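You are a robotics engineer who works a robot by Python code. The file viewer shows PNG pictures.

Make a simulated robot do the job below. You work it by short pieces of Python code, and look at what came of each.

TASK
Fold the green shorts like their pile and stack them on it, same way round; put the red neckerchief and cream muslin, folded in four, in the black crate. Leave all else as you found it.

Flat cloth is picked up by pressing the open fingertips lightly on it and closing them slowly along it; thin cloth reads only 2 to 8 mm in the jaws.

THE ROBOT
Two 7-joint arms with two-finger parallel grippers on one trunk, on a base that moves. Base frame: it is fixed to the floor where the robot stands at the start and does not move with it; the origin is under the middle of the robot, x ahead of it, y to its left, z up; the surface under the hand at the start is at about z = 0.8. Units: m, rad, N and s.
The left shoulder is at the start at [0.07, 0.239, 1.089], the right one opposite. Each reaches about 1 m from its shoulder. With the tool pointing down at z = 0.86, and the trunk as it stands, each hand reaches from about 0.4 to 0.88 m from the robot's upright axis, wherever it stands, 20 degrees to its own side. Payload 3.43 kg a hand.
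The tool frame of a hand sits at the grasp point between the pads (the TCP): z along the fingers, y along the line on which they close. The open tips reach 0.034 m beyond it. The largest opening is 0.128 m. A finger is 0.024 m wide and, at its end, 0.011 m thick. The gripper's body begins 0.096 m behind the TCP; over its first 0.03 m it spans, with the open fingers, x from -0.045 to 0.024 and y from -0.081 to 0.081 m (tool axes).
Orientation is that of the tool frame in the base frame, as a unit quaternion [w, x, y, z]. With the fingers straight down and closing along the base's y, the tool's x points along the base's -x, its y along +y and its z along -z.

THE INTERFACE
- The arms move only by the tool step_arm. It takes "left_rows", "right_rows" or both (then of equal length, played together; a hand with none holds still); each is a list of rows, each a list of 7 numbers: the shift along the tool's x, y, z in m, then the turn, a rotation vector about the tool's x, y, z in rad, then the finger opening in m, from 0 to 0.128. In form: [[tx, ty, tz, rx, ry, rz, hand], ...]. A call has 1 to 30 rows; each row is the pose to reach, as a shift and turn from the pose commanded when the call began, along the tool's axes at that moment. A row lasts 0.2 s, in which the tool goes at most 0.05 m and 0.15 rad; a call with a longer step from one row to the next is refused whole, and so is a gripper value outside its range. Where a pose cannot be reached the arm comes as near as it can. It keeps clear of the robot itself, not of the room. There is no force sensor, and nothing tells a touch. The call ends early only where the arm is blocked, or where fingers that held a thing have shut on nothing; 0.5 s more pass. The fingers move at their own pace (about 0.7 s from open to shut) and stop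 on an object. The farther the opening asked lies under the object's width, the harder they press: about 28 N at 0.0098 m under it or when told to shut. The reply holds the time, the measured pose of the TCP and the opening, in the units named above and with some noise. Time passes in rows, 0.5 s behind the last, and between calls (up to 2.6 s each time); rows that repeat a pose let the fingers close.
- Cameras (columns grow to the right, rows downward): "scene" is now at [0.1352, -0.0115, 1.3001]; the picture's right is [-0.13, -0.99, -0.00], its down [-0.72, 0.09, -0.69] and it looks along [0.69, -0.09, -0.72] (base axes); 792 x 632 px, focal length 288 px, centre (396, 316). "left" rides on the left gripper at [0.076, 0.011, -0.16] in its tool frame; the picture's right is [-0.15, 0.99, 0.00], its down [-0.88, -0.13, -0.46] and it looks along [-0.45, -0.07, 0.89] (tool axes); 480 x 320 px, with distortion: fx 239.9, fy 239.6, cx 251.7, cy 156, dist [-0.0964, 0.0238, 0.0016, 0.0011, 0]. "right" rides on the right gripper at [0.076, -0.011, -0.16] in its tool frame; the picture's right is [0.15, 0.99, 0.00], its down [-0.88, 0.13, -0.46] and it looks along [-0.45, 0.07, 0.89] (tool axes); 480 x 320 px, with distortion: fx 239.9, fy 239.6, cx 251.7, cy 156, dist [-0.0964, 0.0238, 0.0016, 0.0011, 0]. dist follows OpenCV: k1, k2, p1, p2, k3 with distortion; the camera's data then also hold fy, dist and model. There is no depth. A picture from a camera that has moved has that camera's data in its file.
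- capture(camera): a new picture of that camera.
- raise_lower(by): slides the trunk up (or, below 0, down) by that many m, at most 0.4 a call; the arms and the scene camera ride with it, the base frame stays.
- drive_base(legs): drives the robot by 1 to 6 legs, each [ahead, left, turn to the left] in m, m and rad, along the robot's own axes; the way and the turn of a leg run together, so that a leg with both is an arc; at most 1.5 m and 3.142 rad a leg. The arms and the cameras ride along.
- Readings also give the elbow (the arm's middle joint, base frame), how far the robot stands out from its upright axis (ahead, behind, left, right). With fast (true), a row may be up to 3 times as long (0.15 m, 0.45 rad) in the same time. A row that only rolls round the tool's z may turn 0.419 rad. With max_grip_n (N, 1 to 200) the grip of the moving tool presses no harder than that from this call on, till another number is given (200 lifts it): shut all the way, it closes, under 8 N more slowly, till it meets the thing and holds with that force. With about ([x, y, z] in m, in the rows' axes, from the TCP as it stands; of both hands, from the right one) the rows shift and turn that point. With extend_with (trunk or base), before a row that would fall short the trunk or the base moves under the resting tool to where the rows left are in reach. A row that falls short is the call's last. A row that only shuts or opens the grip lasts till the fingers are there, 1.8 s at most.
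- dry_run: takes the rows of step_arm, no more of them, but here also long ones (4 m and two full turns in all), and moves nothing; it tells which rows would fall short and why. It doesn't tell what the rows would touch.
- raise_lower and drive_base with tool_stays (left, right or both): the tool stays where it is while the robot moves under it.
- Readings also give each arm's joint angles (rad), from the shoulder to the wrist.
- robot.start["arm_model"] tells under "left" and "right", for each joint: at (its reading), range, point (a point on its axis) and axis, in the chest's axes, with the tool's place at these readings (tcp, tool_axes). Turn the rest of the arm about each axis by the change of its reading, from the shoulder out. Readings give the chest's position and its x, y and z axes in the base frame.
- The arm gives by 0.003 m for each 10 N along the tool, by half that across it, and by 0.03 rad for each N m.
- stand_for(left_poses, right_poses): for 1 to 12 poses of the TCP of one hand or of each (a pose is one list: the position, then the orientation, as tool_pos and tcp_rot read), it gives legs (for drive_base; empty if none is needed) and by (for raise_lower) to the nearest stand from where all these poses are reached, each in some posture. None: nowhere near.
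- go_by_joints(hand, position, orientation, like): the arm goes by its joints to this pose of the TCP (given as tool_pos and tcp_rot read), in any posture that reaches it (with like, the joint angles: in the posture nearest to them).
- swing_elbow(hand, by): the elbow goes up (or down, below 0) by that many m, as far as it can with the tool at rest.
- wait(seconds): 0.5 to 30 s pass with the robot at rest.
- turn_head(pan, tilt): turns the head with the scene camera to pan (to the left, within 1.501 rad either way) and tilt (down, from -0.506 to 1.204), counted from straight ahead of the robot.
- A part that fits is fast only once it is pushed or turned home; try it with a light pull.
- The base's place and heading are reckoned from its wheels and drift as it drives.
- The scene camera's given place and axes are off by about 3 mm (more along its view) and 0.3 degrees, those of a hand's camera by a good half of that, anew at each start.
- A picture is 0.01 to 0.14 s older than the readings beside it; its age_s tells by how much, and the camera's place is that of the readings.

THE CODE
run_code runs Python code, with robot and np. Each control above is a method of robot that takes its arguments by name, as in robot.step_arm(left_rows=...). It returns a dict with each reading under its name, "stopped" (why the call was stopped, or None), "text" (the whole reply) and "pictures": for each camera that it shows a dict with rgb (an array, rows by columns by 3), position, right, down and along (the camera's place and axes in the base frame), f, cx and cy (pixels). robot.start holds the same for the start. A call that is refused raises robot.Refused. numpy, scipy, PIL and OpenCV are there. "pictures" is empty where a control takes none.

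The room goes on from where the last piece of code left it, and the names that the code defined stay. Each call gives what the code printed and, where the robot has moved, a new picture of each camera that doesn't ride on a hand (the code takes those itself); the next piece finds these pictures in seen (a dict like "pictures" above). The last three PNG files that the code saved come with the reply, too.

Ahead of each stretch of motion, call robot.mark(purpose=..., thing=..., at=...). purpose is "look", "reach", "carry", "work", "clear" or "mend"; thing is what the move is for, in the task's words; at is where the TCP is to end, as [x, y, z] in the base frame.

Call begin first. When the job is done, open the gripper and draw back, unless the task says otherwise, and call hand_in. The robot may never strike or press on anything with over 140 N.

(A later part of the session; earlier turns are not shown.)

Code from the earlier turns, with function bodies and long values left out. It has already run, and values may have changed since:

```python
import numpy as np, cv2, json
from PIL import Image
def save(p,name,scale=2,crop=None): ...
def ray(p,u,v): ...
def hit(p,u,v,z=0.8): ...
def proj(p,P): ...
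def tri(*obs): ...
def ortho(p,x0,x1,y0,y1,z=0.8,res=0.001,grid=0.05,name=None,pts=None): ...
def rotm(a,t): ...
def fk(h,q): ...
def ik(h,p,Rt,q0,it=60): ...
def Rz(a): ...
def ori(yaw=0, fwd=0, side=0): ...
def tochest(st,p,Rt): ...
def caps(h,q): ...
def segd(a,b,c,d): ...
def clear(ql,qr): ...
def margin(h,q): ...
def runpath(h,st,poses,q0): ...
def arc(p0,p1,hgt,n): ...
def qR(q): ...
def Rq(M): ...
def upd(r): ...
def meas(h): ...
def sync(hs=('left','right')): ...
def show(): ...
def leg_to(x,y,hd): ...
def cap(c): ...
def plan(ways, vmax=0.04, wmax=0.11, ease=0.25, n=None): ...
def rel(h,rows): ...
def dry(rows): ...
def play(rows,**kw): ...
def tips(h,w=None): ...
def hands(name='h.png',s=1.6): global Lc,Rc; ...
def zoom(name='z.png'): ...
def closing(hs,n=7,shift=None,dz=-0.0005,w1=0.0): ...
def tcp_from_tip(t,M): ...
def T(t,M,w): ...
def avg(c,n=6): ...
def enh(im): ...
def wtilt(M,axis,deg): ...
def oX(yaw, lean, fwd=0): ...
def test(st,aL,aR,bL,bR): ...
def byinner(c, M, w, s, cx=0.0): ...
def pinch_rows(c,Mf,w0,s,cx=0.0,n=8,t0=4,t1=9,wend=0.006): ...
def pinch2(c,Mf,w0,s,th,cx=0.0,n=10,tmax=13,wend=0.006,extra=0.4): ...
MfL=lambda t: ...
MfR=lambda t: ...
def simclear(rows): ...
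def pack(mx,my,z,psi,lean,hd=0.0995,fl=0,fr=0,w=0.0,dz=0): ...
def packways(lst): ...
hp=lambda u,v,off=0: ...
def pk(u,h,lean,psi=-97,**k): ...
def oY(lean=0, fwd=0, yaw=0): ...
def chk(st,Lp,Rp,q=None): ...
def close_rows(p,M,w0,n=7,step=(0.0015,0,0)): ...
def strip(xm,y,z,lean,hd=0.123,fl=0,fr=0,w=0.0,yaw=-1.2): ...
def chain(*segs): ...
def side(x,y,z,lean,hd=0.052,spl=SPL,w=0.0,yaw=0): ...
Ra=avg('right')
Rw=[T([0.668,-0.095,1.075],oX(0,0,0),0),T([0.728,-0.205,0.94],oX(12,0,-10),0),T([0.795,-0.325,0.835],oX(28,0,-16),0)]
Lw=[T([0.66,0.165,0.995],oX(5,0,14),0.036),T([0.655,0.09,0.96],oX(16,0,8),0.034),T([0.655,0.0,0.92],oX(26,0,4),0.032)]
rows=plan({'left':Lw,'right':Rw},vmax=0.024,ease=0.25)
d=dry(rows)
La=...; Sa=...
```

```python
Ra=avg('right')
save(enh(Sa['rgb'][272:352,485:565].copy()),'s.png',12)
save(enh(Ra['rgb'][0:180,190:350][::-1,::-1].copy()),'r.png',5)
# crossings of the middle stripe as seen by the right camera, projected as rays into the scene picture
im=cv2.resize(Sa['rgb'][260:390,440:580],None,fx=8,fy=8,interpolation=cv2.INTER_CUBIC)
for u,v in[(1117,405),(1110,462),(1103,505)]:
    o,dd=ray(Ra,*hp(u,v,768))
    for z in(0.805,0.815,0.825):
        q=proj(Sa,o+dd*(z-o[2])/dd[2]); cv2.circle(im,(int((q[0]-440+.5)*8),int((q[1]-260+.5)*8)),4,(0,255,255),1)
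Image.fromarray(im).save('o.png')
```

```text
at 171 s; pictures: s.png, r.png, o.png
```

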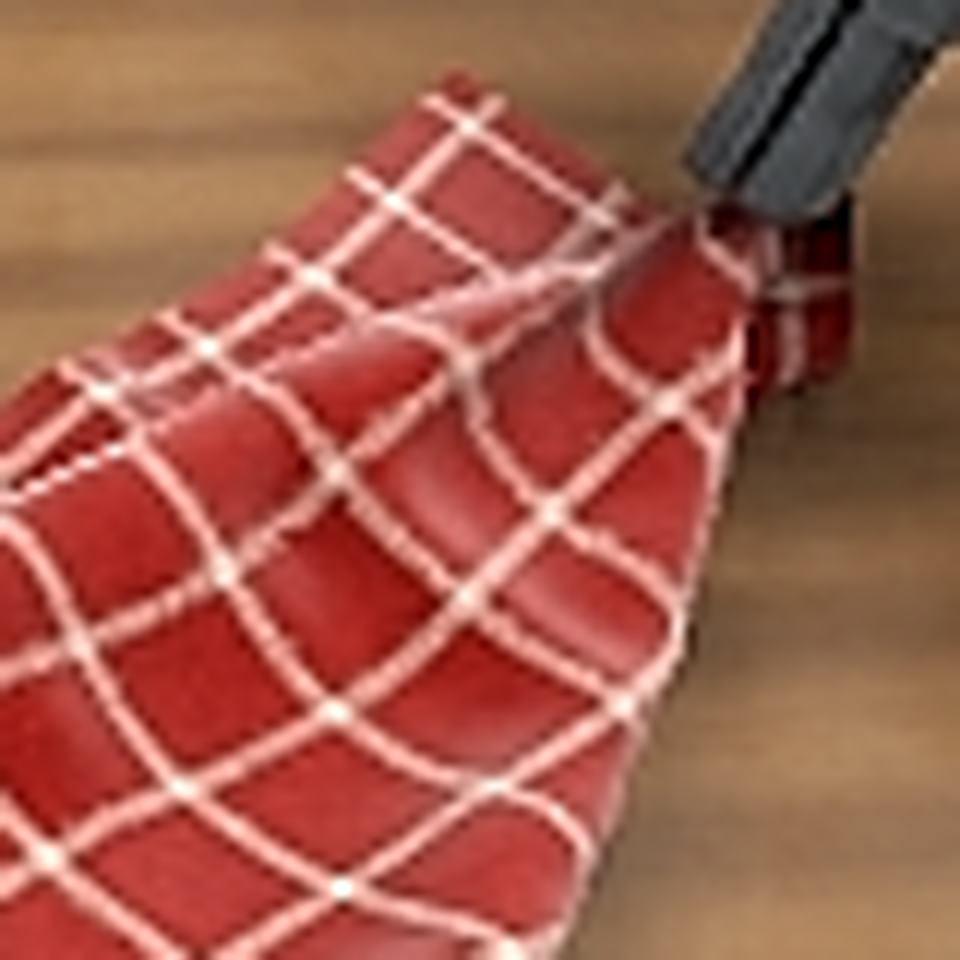

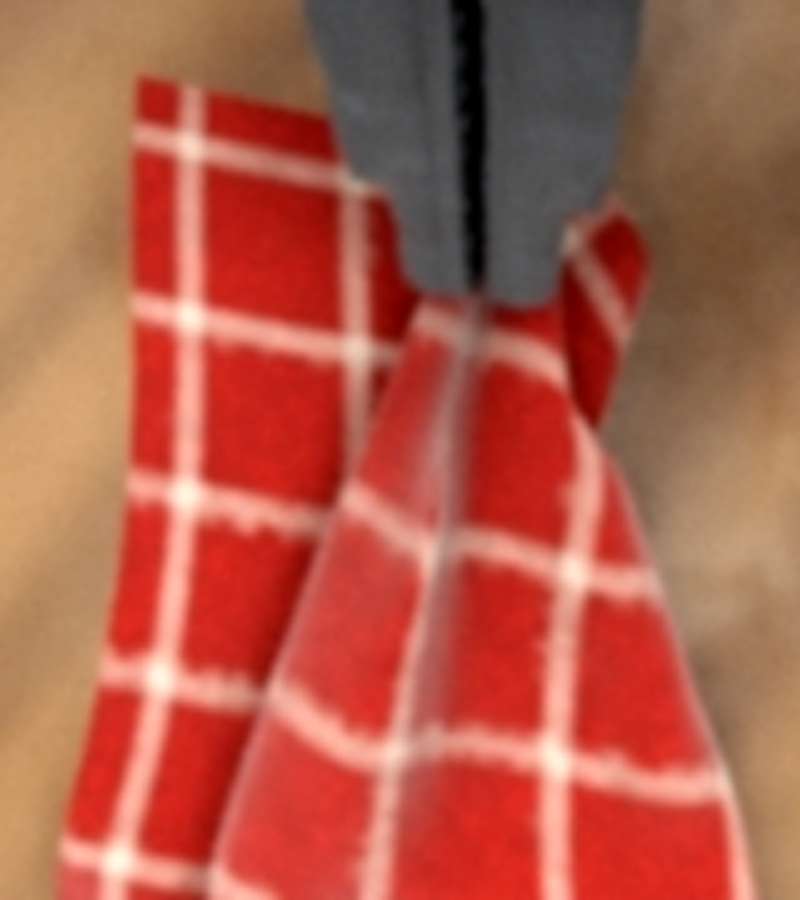

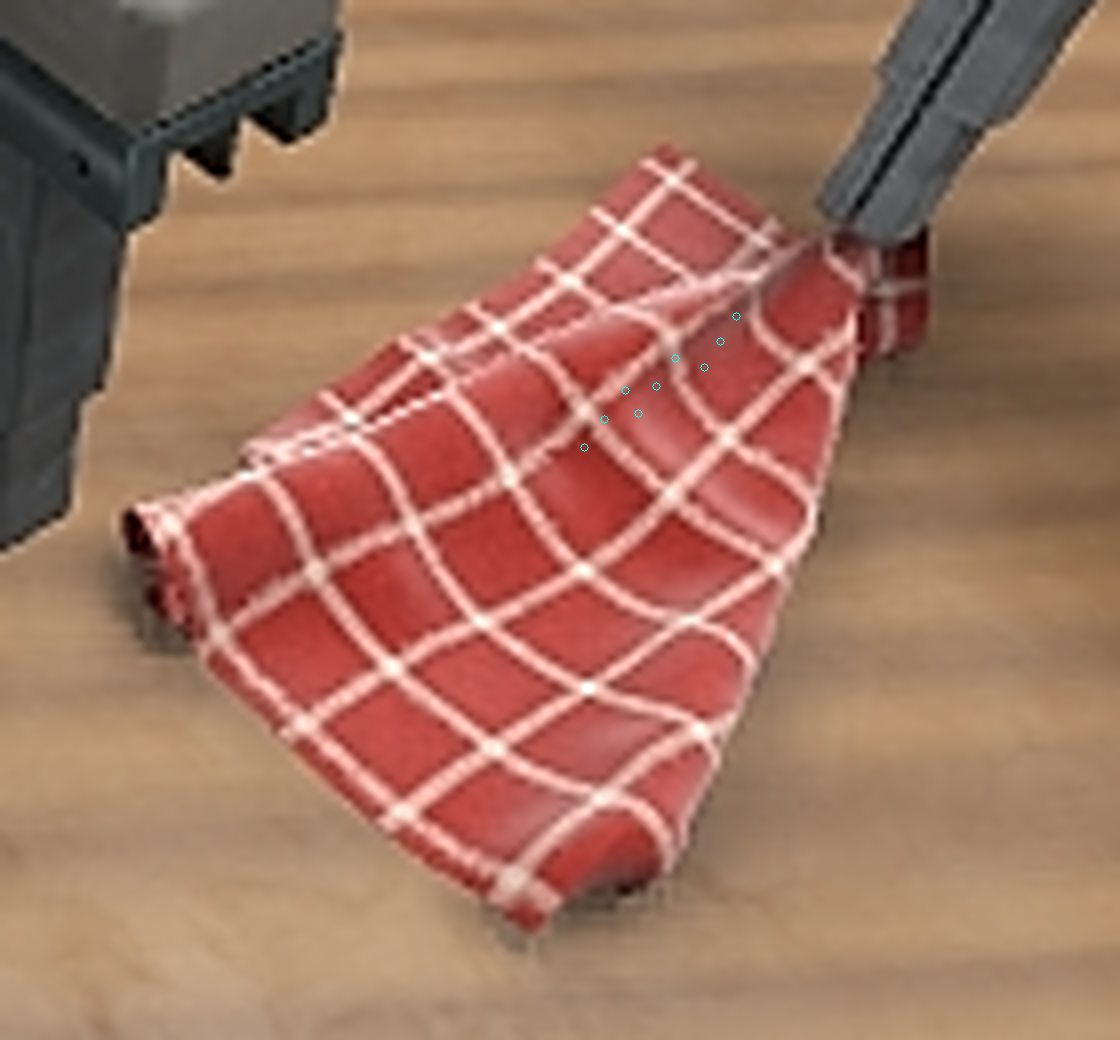

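```python
P1=hit(Sa,466.75,339.1,0.808);P2=hit(Sa,478.9,331,0.808); print(P1,P2)
dv=(P2-P1)/np.linalg.norm(P2-P1); yawM=np.degrees(np.arctan2(dv[1],dv[0]))+90; print(yawM)
nv=np.array([np.cos(np.radians(yawM)),np.sin(np.radians(yawM)),0])
G=(P1+P2)/2-0.007*nv
sync(['left'])
rows=plan({'left':[T([G[0],G[1],0.85],oX(yawM,0,0),0.03)]},vmax=0.03)
robot.mark(purpose='mend',thing='red neckerchief',at=[float(G[0]),float(G[1]),0.835])
play(rows); show(); hands()
La=avg('left')
ortho(La,0.62,0.78,-0.17,-0.01,res=0.0002,z=0.806,grid=0.02,pts=tips('left'),name='o.png')
```

```text
[ 0.68354999 -0.08969671  0.808     ] [ 0.70232344 -0.12396258  0.808     ]
28.717275211238103
left [ 0.6873 -0.1103  0.884 ] cmd [ 0.6868 -0.1102  0.884 ] z [ 0.01 -0.   -1.  ] y [0.88 0.48 0.  ] w 0.0289 q [1.812, -0.269, -1.778, 1.311, 1.861, -1.372, 0.468] elb [0.639, 0.224, 1.179]
right [ 0.7997 -0.334   0.8677] cmd [ 0.7994 -0.3333  0.8677] z [-0.13  0.25 -0.96] y [ 0.88  0.47 -0.  ] w 0.0019 q [1.712, 0.997, -1.782, 1.3, -1.199, 1.56, -1.792] elb [0.494, -0.451, 1.119]
t 173.0 base [0.1745, 0.1337, -0.015] chest [0.1777, 0.1311, 1.0887] stopped None
at 173 s; pictures: scene, h.png, o.png
```

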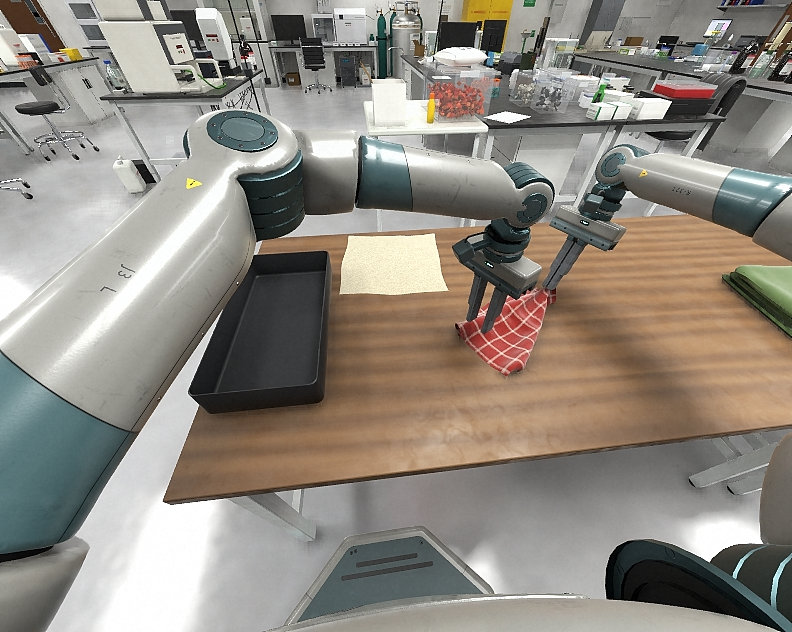

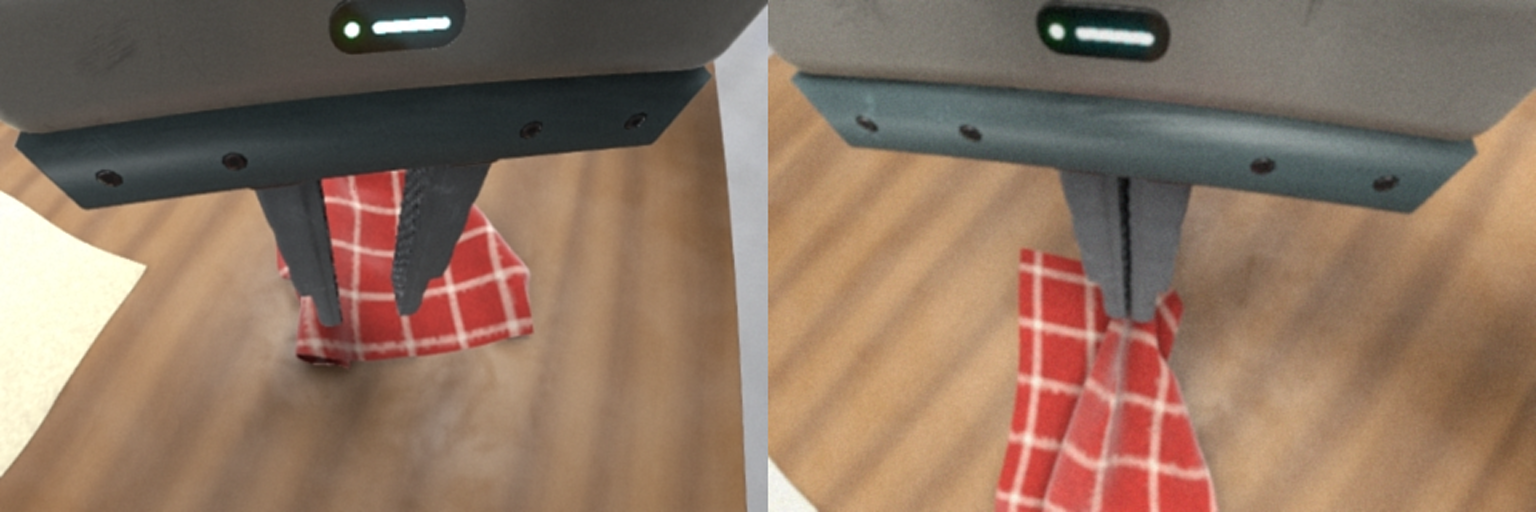

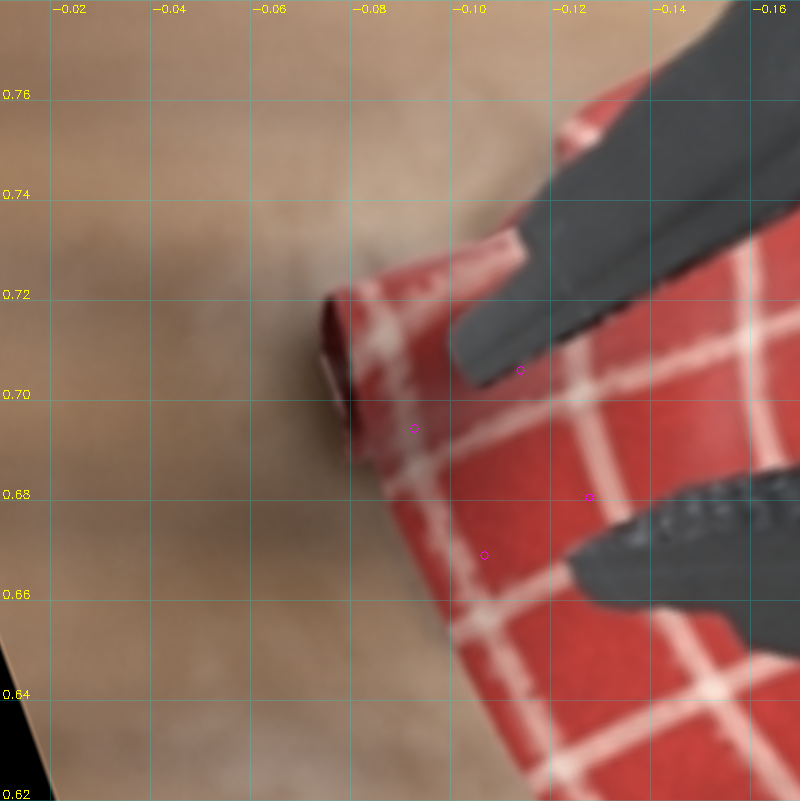

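```python
sync(['left'])
gl=T([0.6885,-0.113,0.7993],oX(26,0.6,0),0.03)
rows=plan({'left':[gl]},vmax=0.012)
rows['left']+=close_rows(*gl,n=6,step=(-0.0007,0.0014,0))
play(rows); show(); hands(); zoom(); print(np.round(tips('left'),4))
save(avg('scene'),'s.png',6,(420,260,620,420))
```

```text
left [ 0.6841 -0.1058  0.8365] cmd [ 0.684  -0.1048  0.8333] z [ 0.01  0.   -1.  ] y [0.9  0.44 0.01] w 0.0015 q [1.751, -0.271, -1.836, 1.34, 1.801, -1.312, 0.456] elb [0.644, 0.223, 1.154]
right [ 0.7992 -0.3337  0.8675] cmd [ 0.7994 -0.3333  0.8677] z [-0.13  0.25 -0.96] y [ 0.88  0.47 -0.  ] w 0.0019 q [1.709, 0.995, -1.782, 1.299, -1.197, 1.559, -1.792] elb [0.495, -0.451, 1.119]
t 175.8 base [0.1745, 0.1337, -0.015] chest [0.1772, 0.1312, 1.0898] stopped None
[[ 0.6799 -0.0945  0.8025]
 [ 0.6905 -0.1161  0.8025]
 [ 0.6786 -0.0952  0.8025]
 [ 0.6891 -0.1168  0.8025]]
at 176 s; pictures: scene, h.png, z.png, s.png
```

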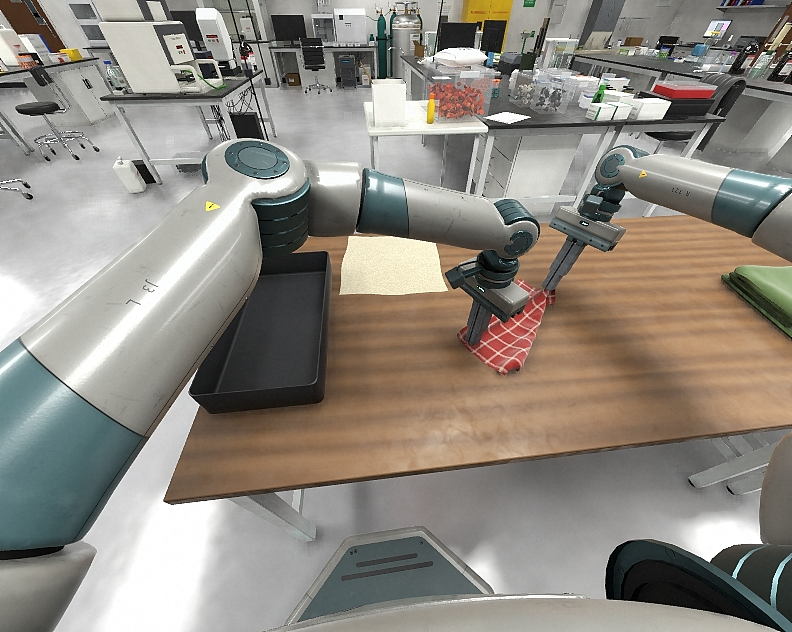

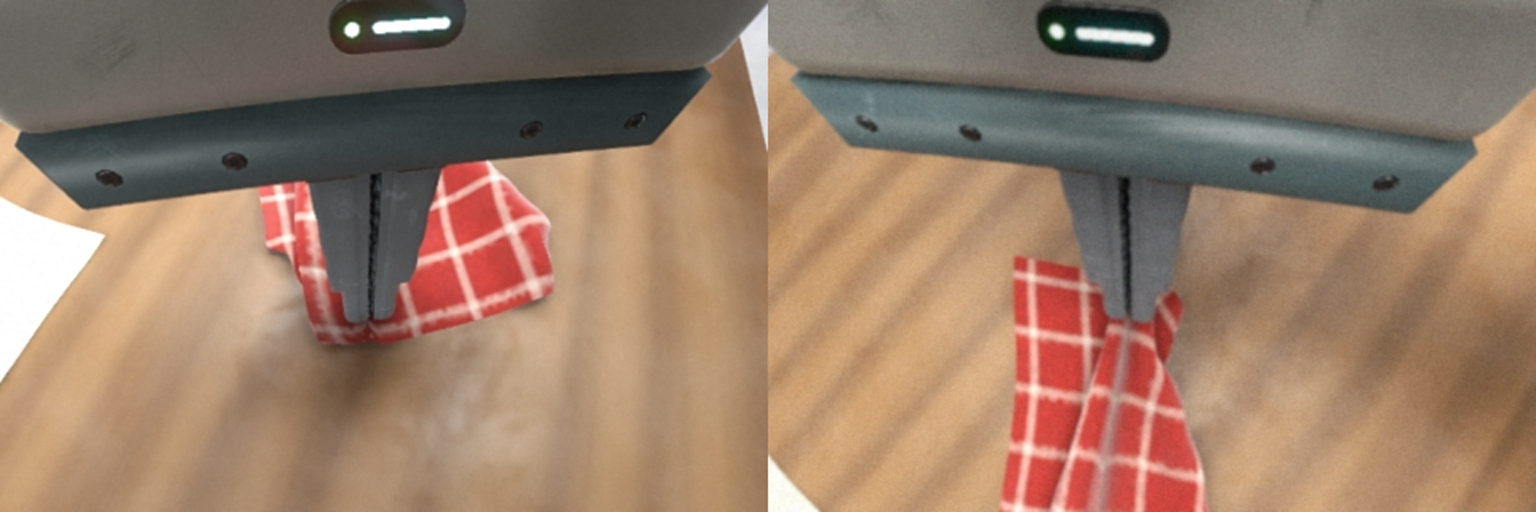

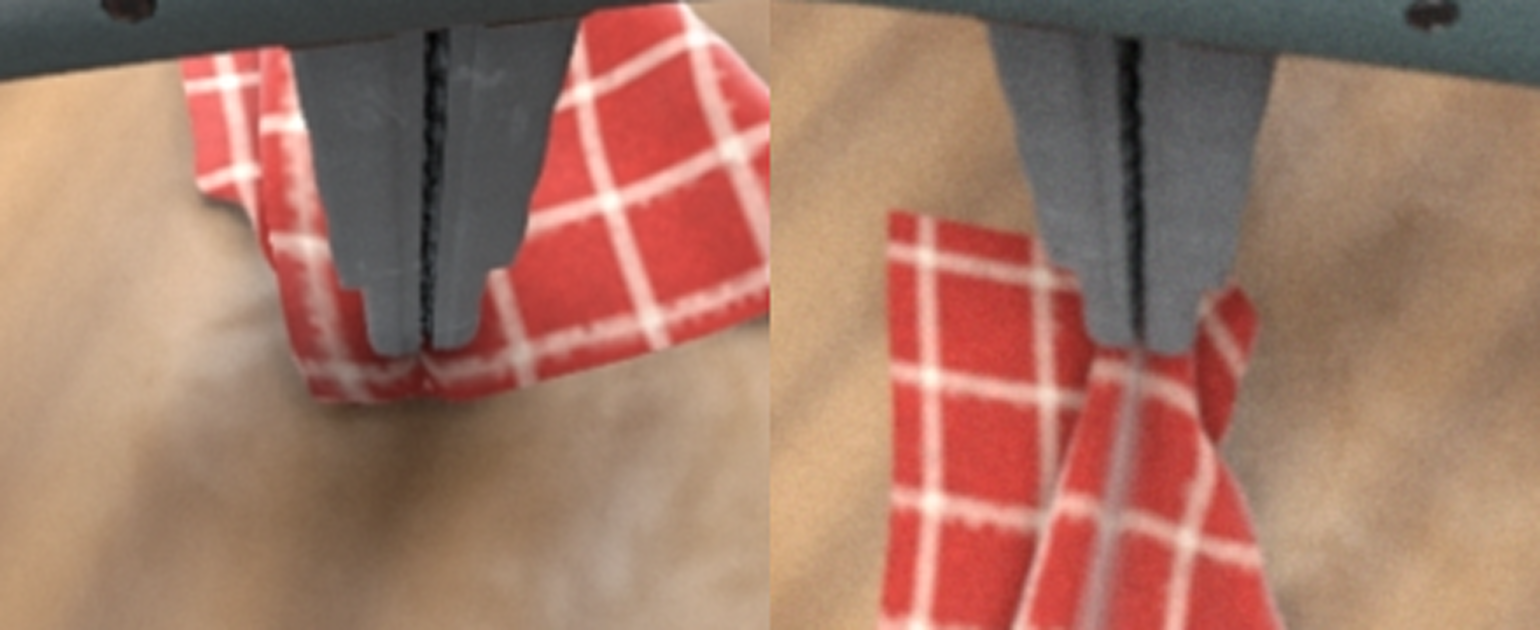

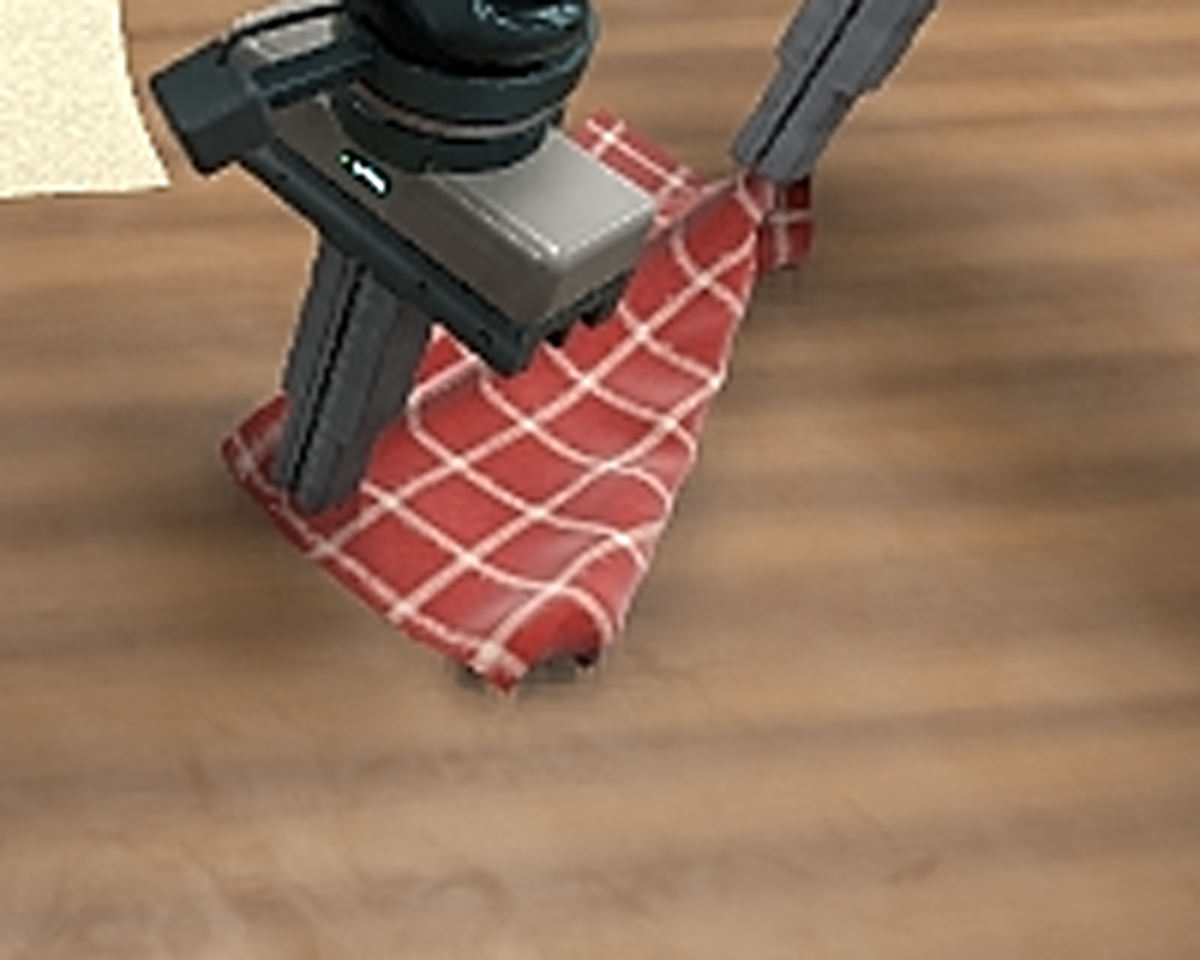

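```python
sync()
def pair(mx,my,z,psi,lean,hd=0.125,fl=0,fr=0,w=0.0):
    a=np.radians(psi); e=np.array([-np.sin(a),np.cos(a),0]); m=np.array([mx,my,z])
    return T(m+hd*e,oX(psi,lean,fl),w),T(m-hd*e,oX(psi,lean,fr),w)
W=[pair(0.735,-0.20,0.89,28,0,fr=-15),pair(0.70,-0.13,0.975,55,-5,fr=-14),pair(0.665,-0.065,0.965,90,-18,fr=-12)]
rows=plan(packways(W),vmax=0.03,ease=0.3)
d=dry(rows); print(d['text'],simclear(rows)[0])
if d['text'].startswith('every row'):
    robot.mark(purpose='mend',thing='red neckerchief',at=[0.54,0.118,0.838])
    play(rows); show(); hands()
    save(avg('scene'),'s.png',4,(380,250,620,460))
```

```text
every row is in reach [0.15 0.16 0.16 0.16 0.16 0.16 0.16 0.16 0.16 0.14 0.12 0.11 0.09 0.08
 0.07 0.06 0.06 0.06 0.05 0.05]
left [ 0.5406 -0.0545  0.995 ] cmd [ 0.54   -0.0545  0.9973] z [-0.   -0.3  -0.95] y [-0.    0.95 -0.3 ] w 0.0015 q [2.155, -0.005, -1.717, 1.993, 1.958, -0.932, 1.93] elb [0.605, 0.334, 1.321]
right [ 0.7972 -0.0544  0.9951] cmd [ 0.7971 -0.0547  0.9966] z [-0.21 -0.3  -0.93] y [-0.    0.95 -0.31] w 0.0019 q [2.007, 0.36, -1.96, 1.417, -1.15, 1.801, -2.176] elb [0.617, -0.233, 1.252]
t 180.2 base [0.1746, 0.1337, -0.015] chest [0.1778, 0.133, 1.0888] stopped None
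at 181 s; pictures: scene, h.png, s.png
```

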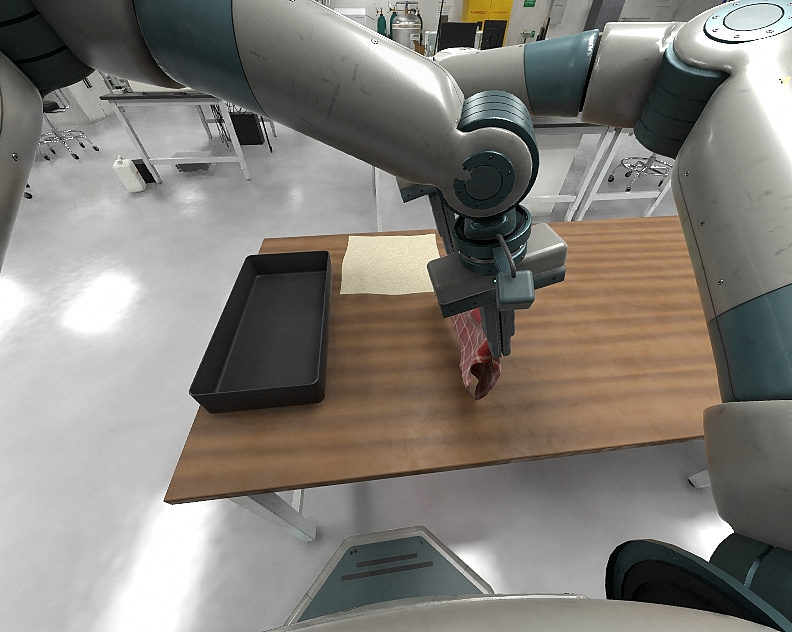

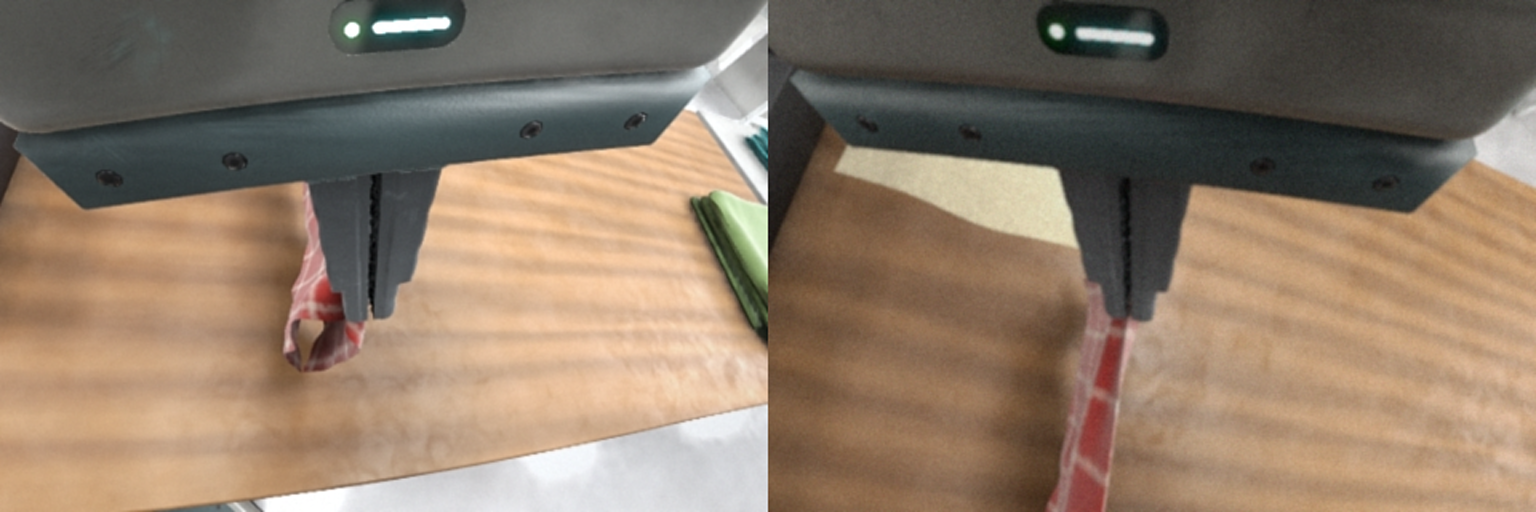

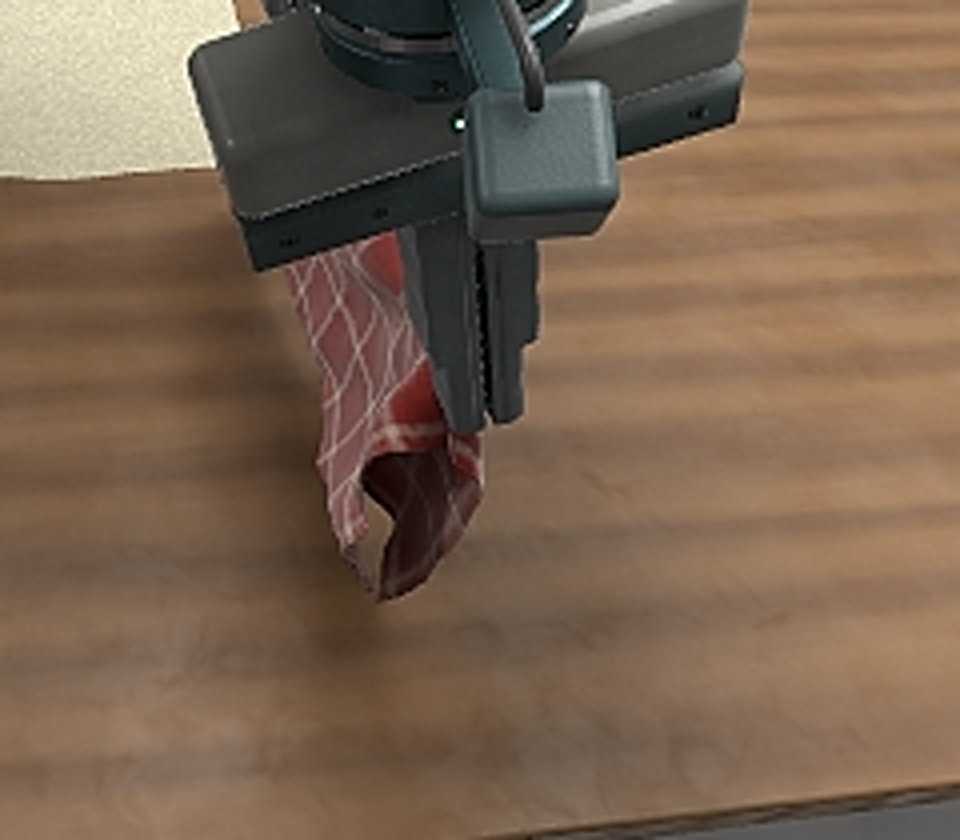

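```python
sync()
def P90(y,z,lean,w=0.0): return pair(0.665,y,z,90,-lean,fr=-10,w=w)
W=[P90(-0.05,0.924,22),P90(0.018,0.868,27),P90(0.072,0.825,31),P90(0.092,0.811,32)]
rows=plan(packways(W),vmax=0.022,ease=0.25)
d=dry(rows); print(d['text'],len(rows['left']))
if d['text'].startswith('every row'):
    robot.mark(purpose='work',thing='red neckerchief',at=[0.54,0.11,0.84])
    play(rows); show(); hands()
    S9=avg('scene'); save(S9,'s.png',5,(340,270,520,450))
    ortho(S9,0.48,0.85,-0.1,0.17,res=0.0004,z=0.802,grid=0.02,name='o.png')
```

```text
every row is in reach 14
left [0.539  0.1117 0.8401] cmd [0.54   0.11   0.8398] z [ 0.   -0.53 -0.85] y [-0.01  0.85 -0.53] w 0.0015 q [1.869, 0.435, -2.08, 2.48, 1.042, -0.653, 2.281] elb [0.635, 0.522, 1.191]
right [0.7956 0.1107 0.8387] cmd [0.7959 0.1097 0.8394] z [-0.18 -0.52 -0.83] y [ 0.    0.85 -0.53] w 0.0019 q [1.747, -0.11, -2.068, 1.114, -1.248, 1.784, -1.988] elb [0.66, -0.035, 1.147]
t 184.4 base [0.1745, 0.1337, -0.015] chest [0.1779, 0.135, 1.0883] stopped None
at 184 s; pictures: scene, h.png, s.png, o.png
```

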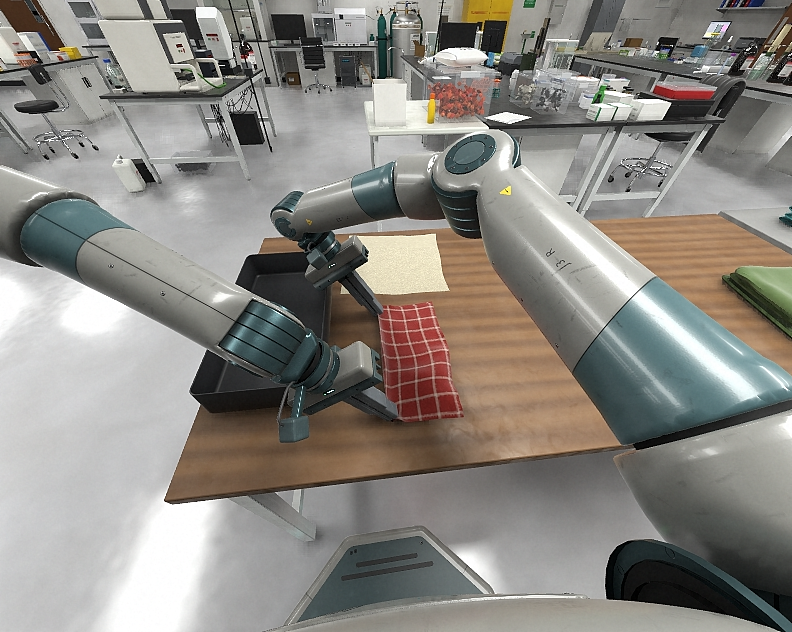

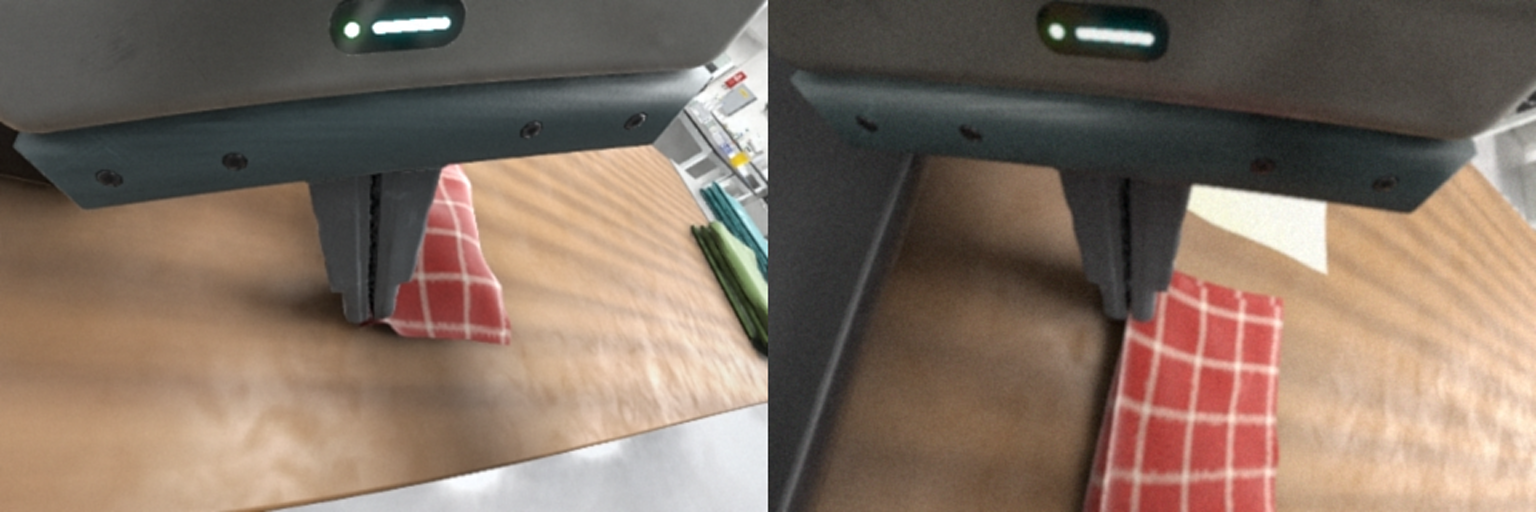

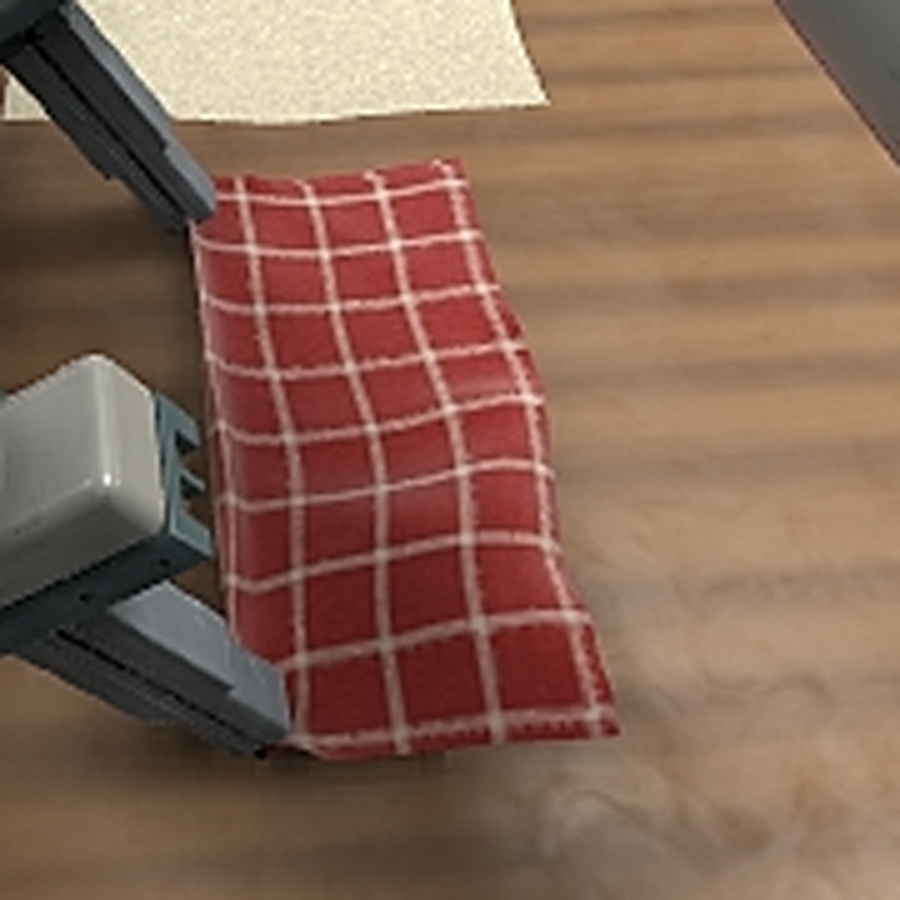

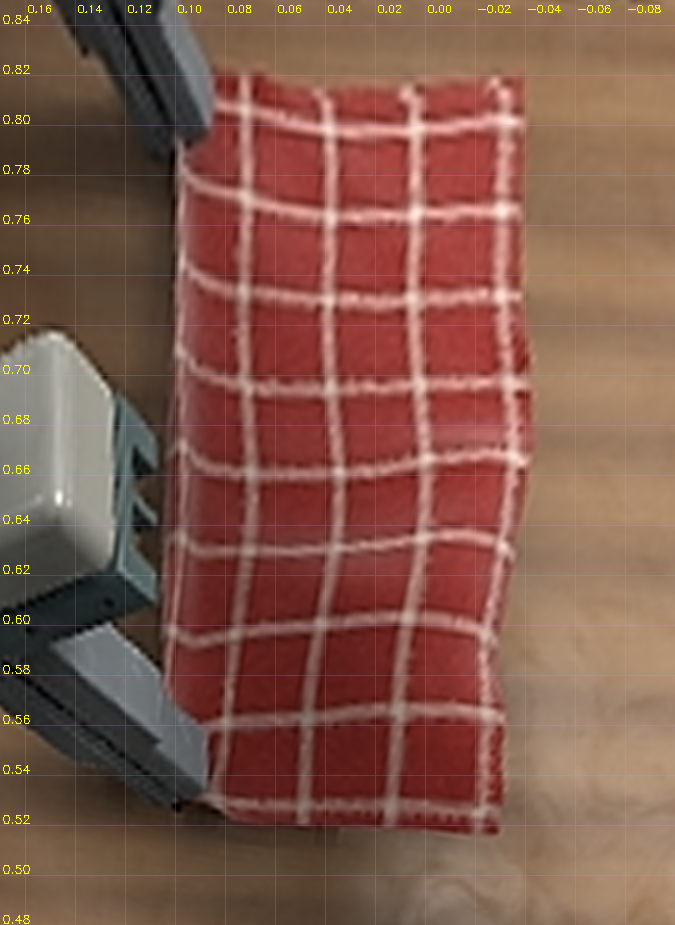

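```python
sync()
def P90(y,z,lean,w=0.0,hd=0.1275): return pair(0.665,y,z,90,-lean,hd=hd,fr=-10,w=w)
rel1=packways([P90(0.096,0.810,33),P90(0.090,0.8165,33,0.022),P90(0.115,0.825,30,0.026)])
a,b=P90(0.108,0.875,14,0.034)
c,d_=side(0.666,0.03,0.85,0,hd=0.055,spl=15,w=0.04)
mid={'left':[a,T([0.59,0.125,0.89],oX(45,-3,8),0.04),c],'right':[b,T([0.745,-0.01,0.89],oX(45,-3,-14),0.04),d_]}
rows=chain((rel1,dict(vmax=0.009,ease=0.05)),(mid,dict(vmax=0.035,wmax=0.13,ease=0.2)))
d=dry(rows); print(d['text'],len(rows['left']),[round(float(r[2]),3) for r in rows['left']][:8]); print(simclear(rows)[0])
if d['text'].startswith('every row'):
    robot.mark(purpose='reach',thing='red neckerchief',at=[0.666,-0.03,0.836])
    play(rows); show(); hands()
    S9=avg('scene');La=avg('left');Ra=avg('right')
    Image.fromarray(np.hstack([ortho(p,0.48,0.85,-0.1,0.17,res=0.0005,z=0.802,grid=0.02,pts=tips('left')+tips('right')) for p in(S9,La,Ra)])).save('o2.png')
```

```text
every row is in reach 26 [0.007, 0.022, 0.024, 0.025, 0.026, 0.027, 0.028, 0.03]
[0.14 0.14 0.14 0.14 0.14 0.14 0.14 0.14 0.13 0.14 0.14 0.14 0.14 0.14
 0.14 0.14 0.14 0.13 0.12 0.11 0.1  0.09 0.08 0.07 0.07 0.07]
left [0.6655 0.0925 0.8822] cmd [0.666  0.0938 0.8828] z [ 0.   -0.26 -0.97] y [ 1. -0.  0.] w 0.0384 q [1.937, 0.316, -1.946, 2.019, 1.77, -0.937, 0.044] elb [0.64, 0.472, 1.228]
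right [ 0.6673 -0.0357  0.8829] cmd [ 0.666  -0.0338  0.8828] z [-0.    0.26 -0.97] y [1.   0.01 0.  ] w 0.0389 q [2.033, 0.777, -2.103, 2.168, -1.311, 0.986, -0.353] elb [0.535, -0.39, 1.22]
t 190.0 base [0.1746, 0.1337, -0.015] chest [0.1775, 0.1332, 1.0893] stopped None
at 190 s; pictures: scene, h.png, o2.png
```

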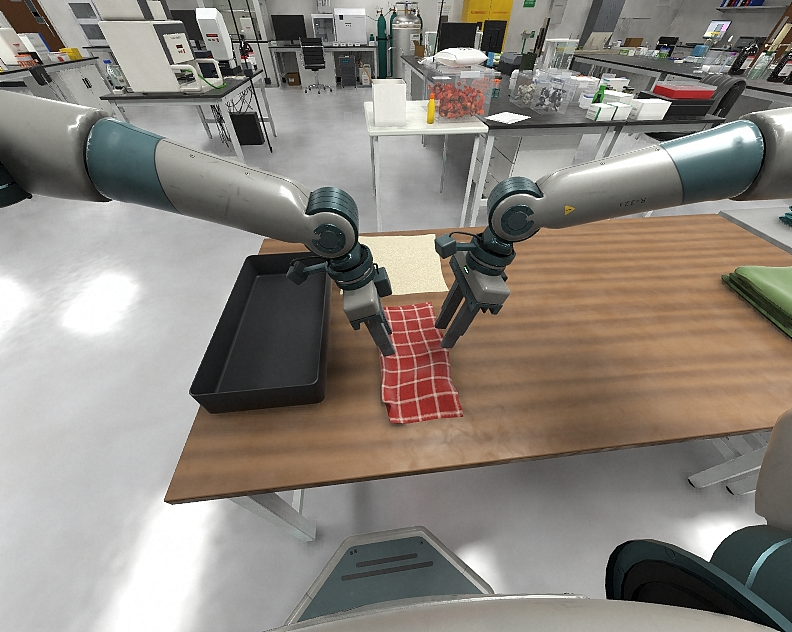

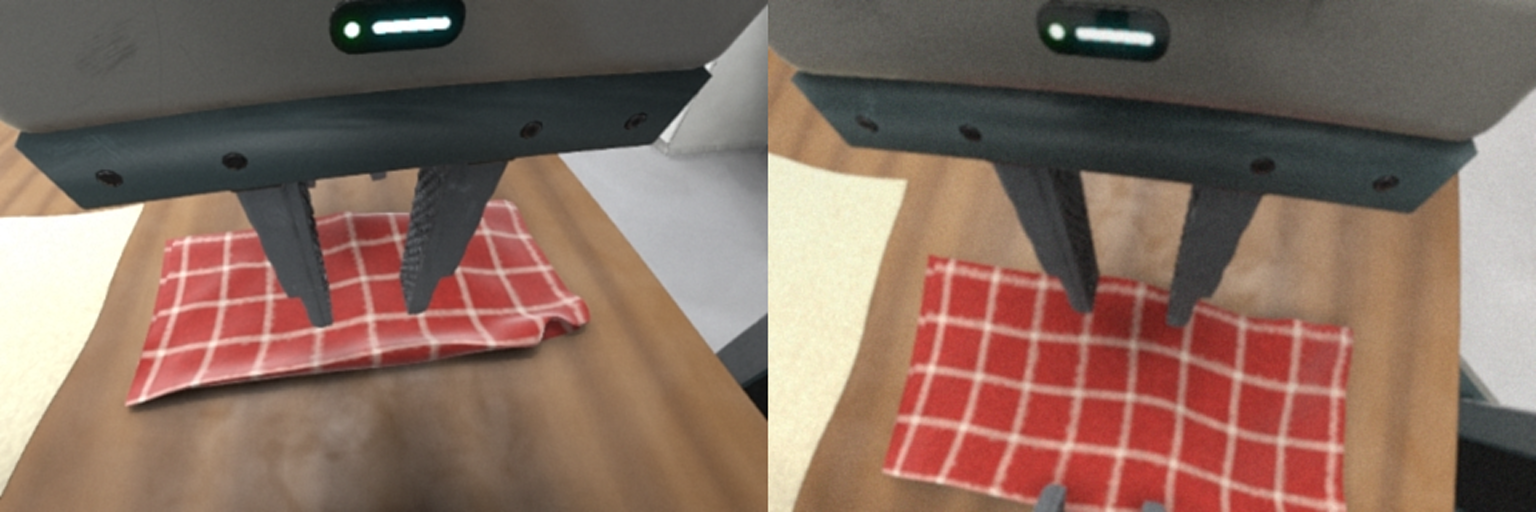

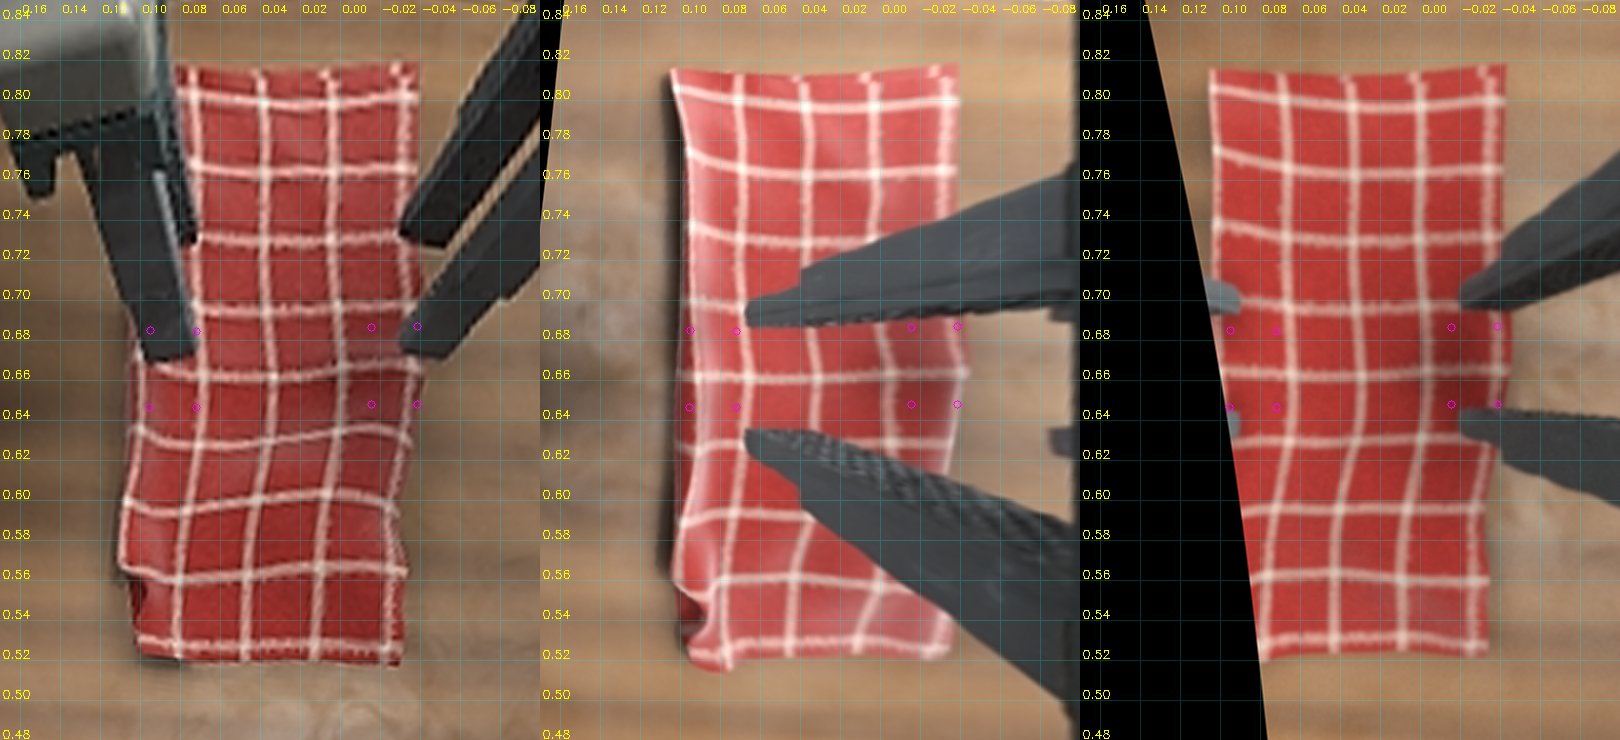

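```python
sync()
def RE(x,yc,z,w,spl=15):
    # right hand by its outer (lowest) fingertip edge
    M=oX(0,0,-spl); return (np.array([x,yc,z])-M@np.array([-0.012,0,0.034]),M,w)
def LE(x,yc,z,w,spl=15):
    M=oX(0,0,spl); return (np.array([x,yc,z])-M@np.array([0.012,0,0.034]),M,w)
print(RE(0.667,-0.03,0.8,0.04)[0],LE(0.667,0.09,0.8,0.04)[0])
rows=chain(({'right':[RE(0.667,-0.030,0.8008,0.044)]},dict(vmax=0.012)),({'right':[RE(0.667,-0.009,0.8008,0.044)]},dict(vmax=0.006,ease=0.1)))
robot.mark(purpose='work',thing='red neckerchief',at=list(map(float,rows['right'][-1][0])))
play(rows); show(); hands(); print(np.round(tips('right'),4))
S9=avg('scene');La=avg('left');Ra=avg('right')
Image.fromarray(np.hstack([ortho(p,0.48,0.85,-0.1,0.17,res=0.0005,z=0.802,grid=0.02,pts=tips('right')) for p in(S9,La,Ra)])).save('o2.png')
save(enh(Ra['rgb'][60:200,150:340][::-1,::-1].copy()),'r.png',6)
```

```text
[ 0.667      -0.02720874  0.83594731] [0.667      0.08720874 0.83594731]
left [0.6658 0.0928 0.8827] cmd [0.6655 0.0925 0.8822] z [ 0.   -0.26 -0.97] y [1. 0. 0.] w 0.0384 q [1.939, 0.316, -1.944, 2.019, 1.773, -0.939, 0.044] elb [0.64, 0.472, 1.228]
right [ 0.667  -0.0061  0.8374] cmd [ 0.667  -0.0062  0.8367] z [ 0.    0.26 -0.97] y [ 1. -0.  0.] w 0.0428 q [1.95, 0.693, -2.131, 2.166, -1.436, 0.899, -0.236] elb [0.566, -0.362, 1.201]
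t 192.6 base [0.1746, 0.1337, -0.015] chest [0.1774, 0.1334, 1.0884] stopped None
[[ 0.6885  0.0143  0.8078]
 [ 0.6885 -0.0089  0.8015]
 [ 0.6457  0.0144  0.8077]
 [ 0.6457 -0.0088  0.8014]]
at 193 s; pictures: scene, h.png, o2.png, r.png
```

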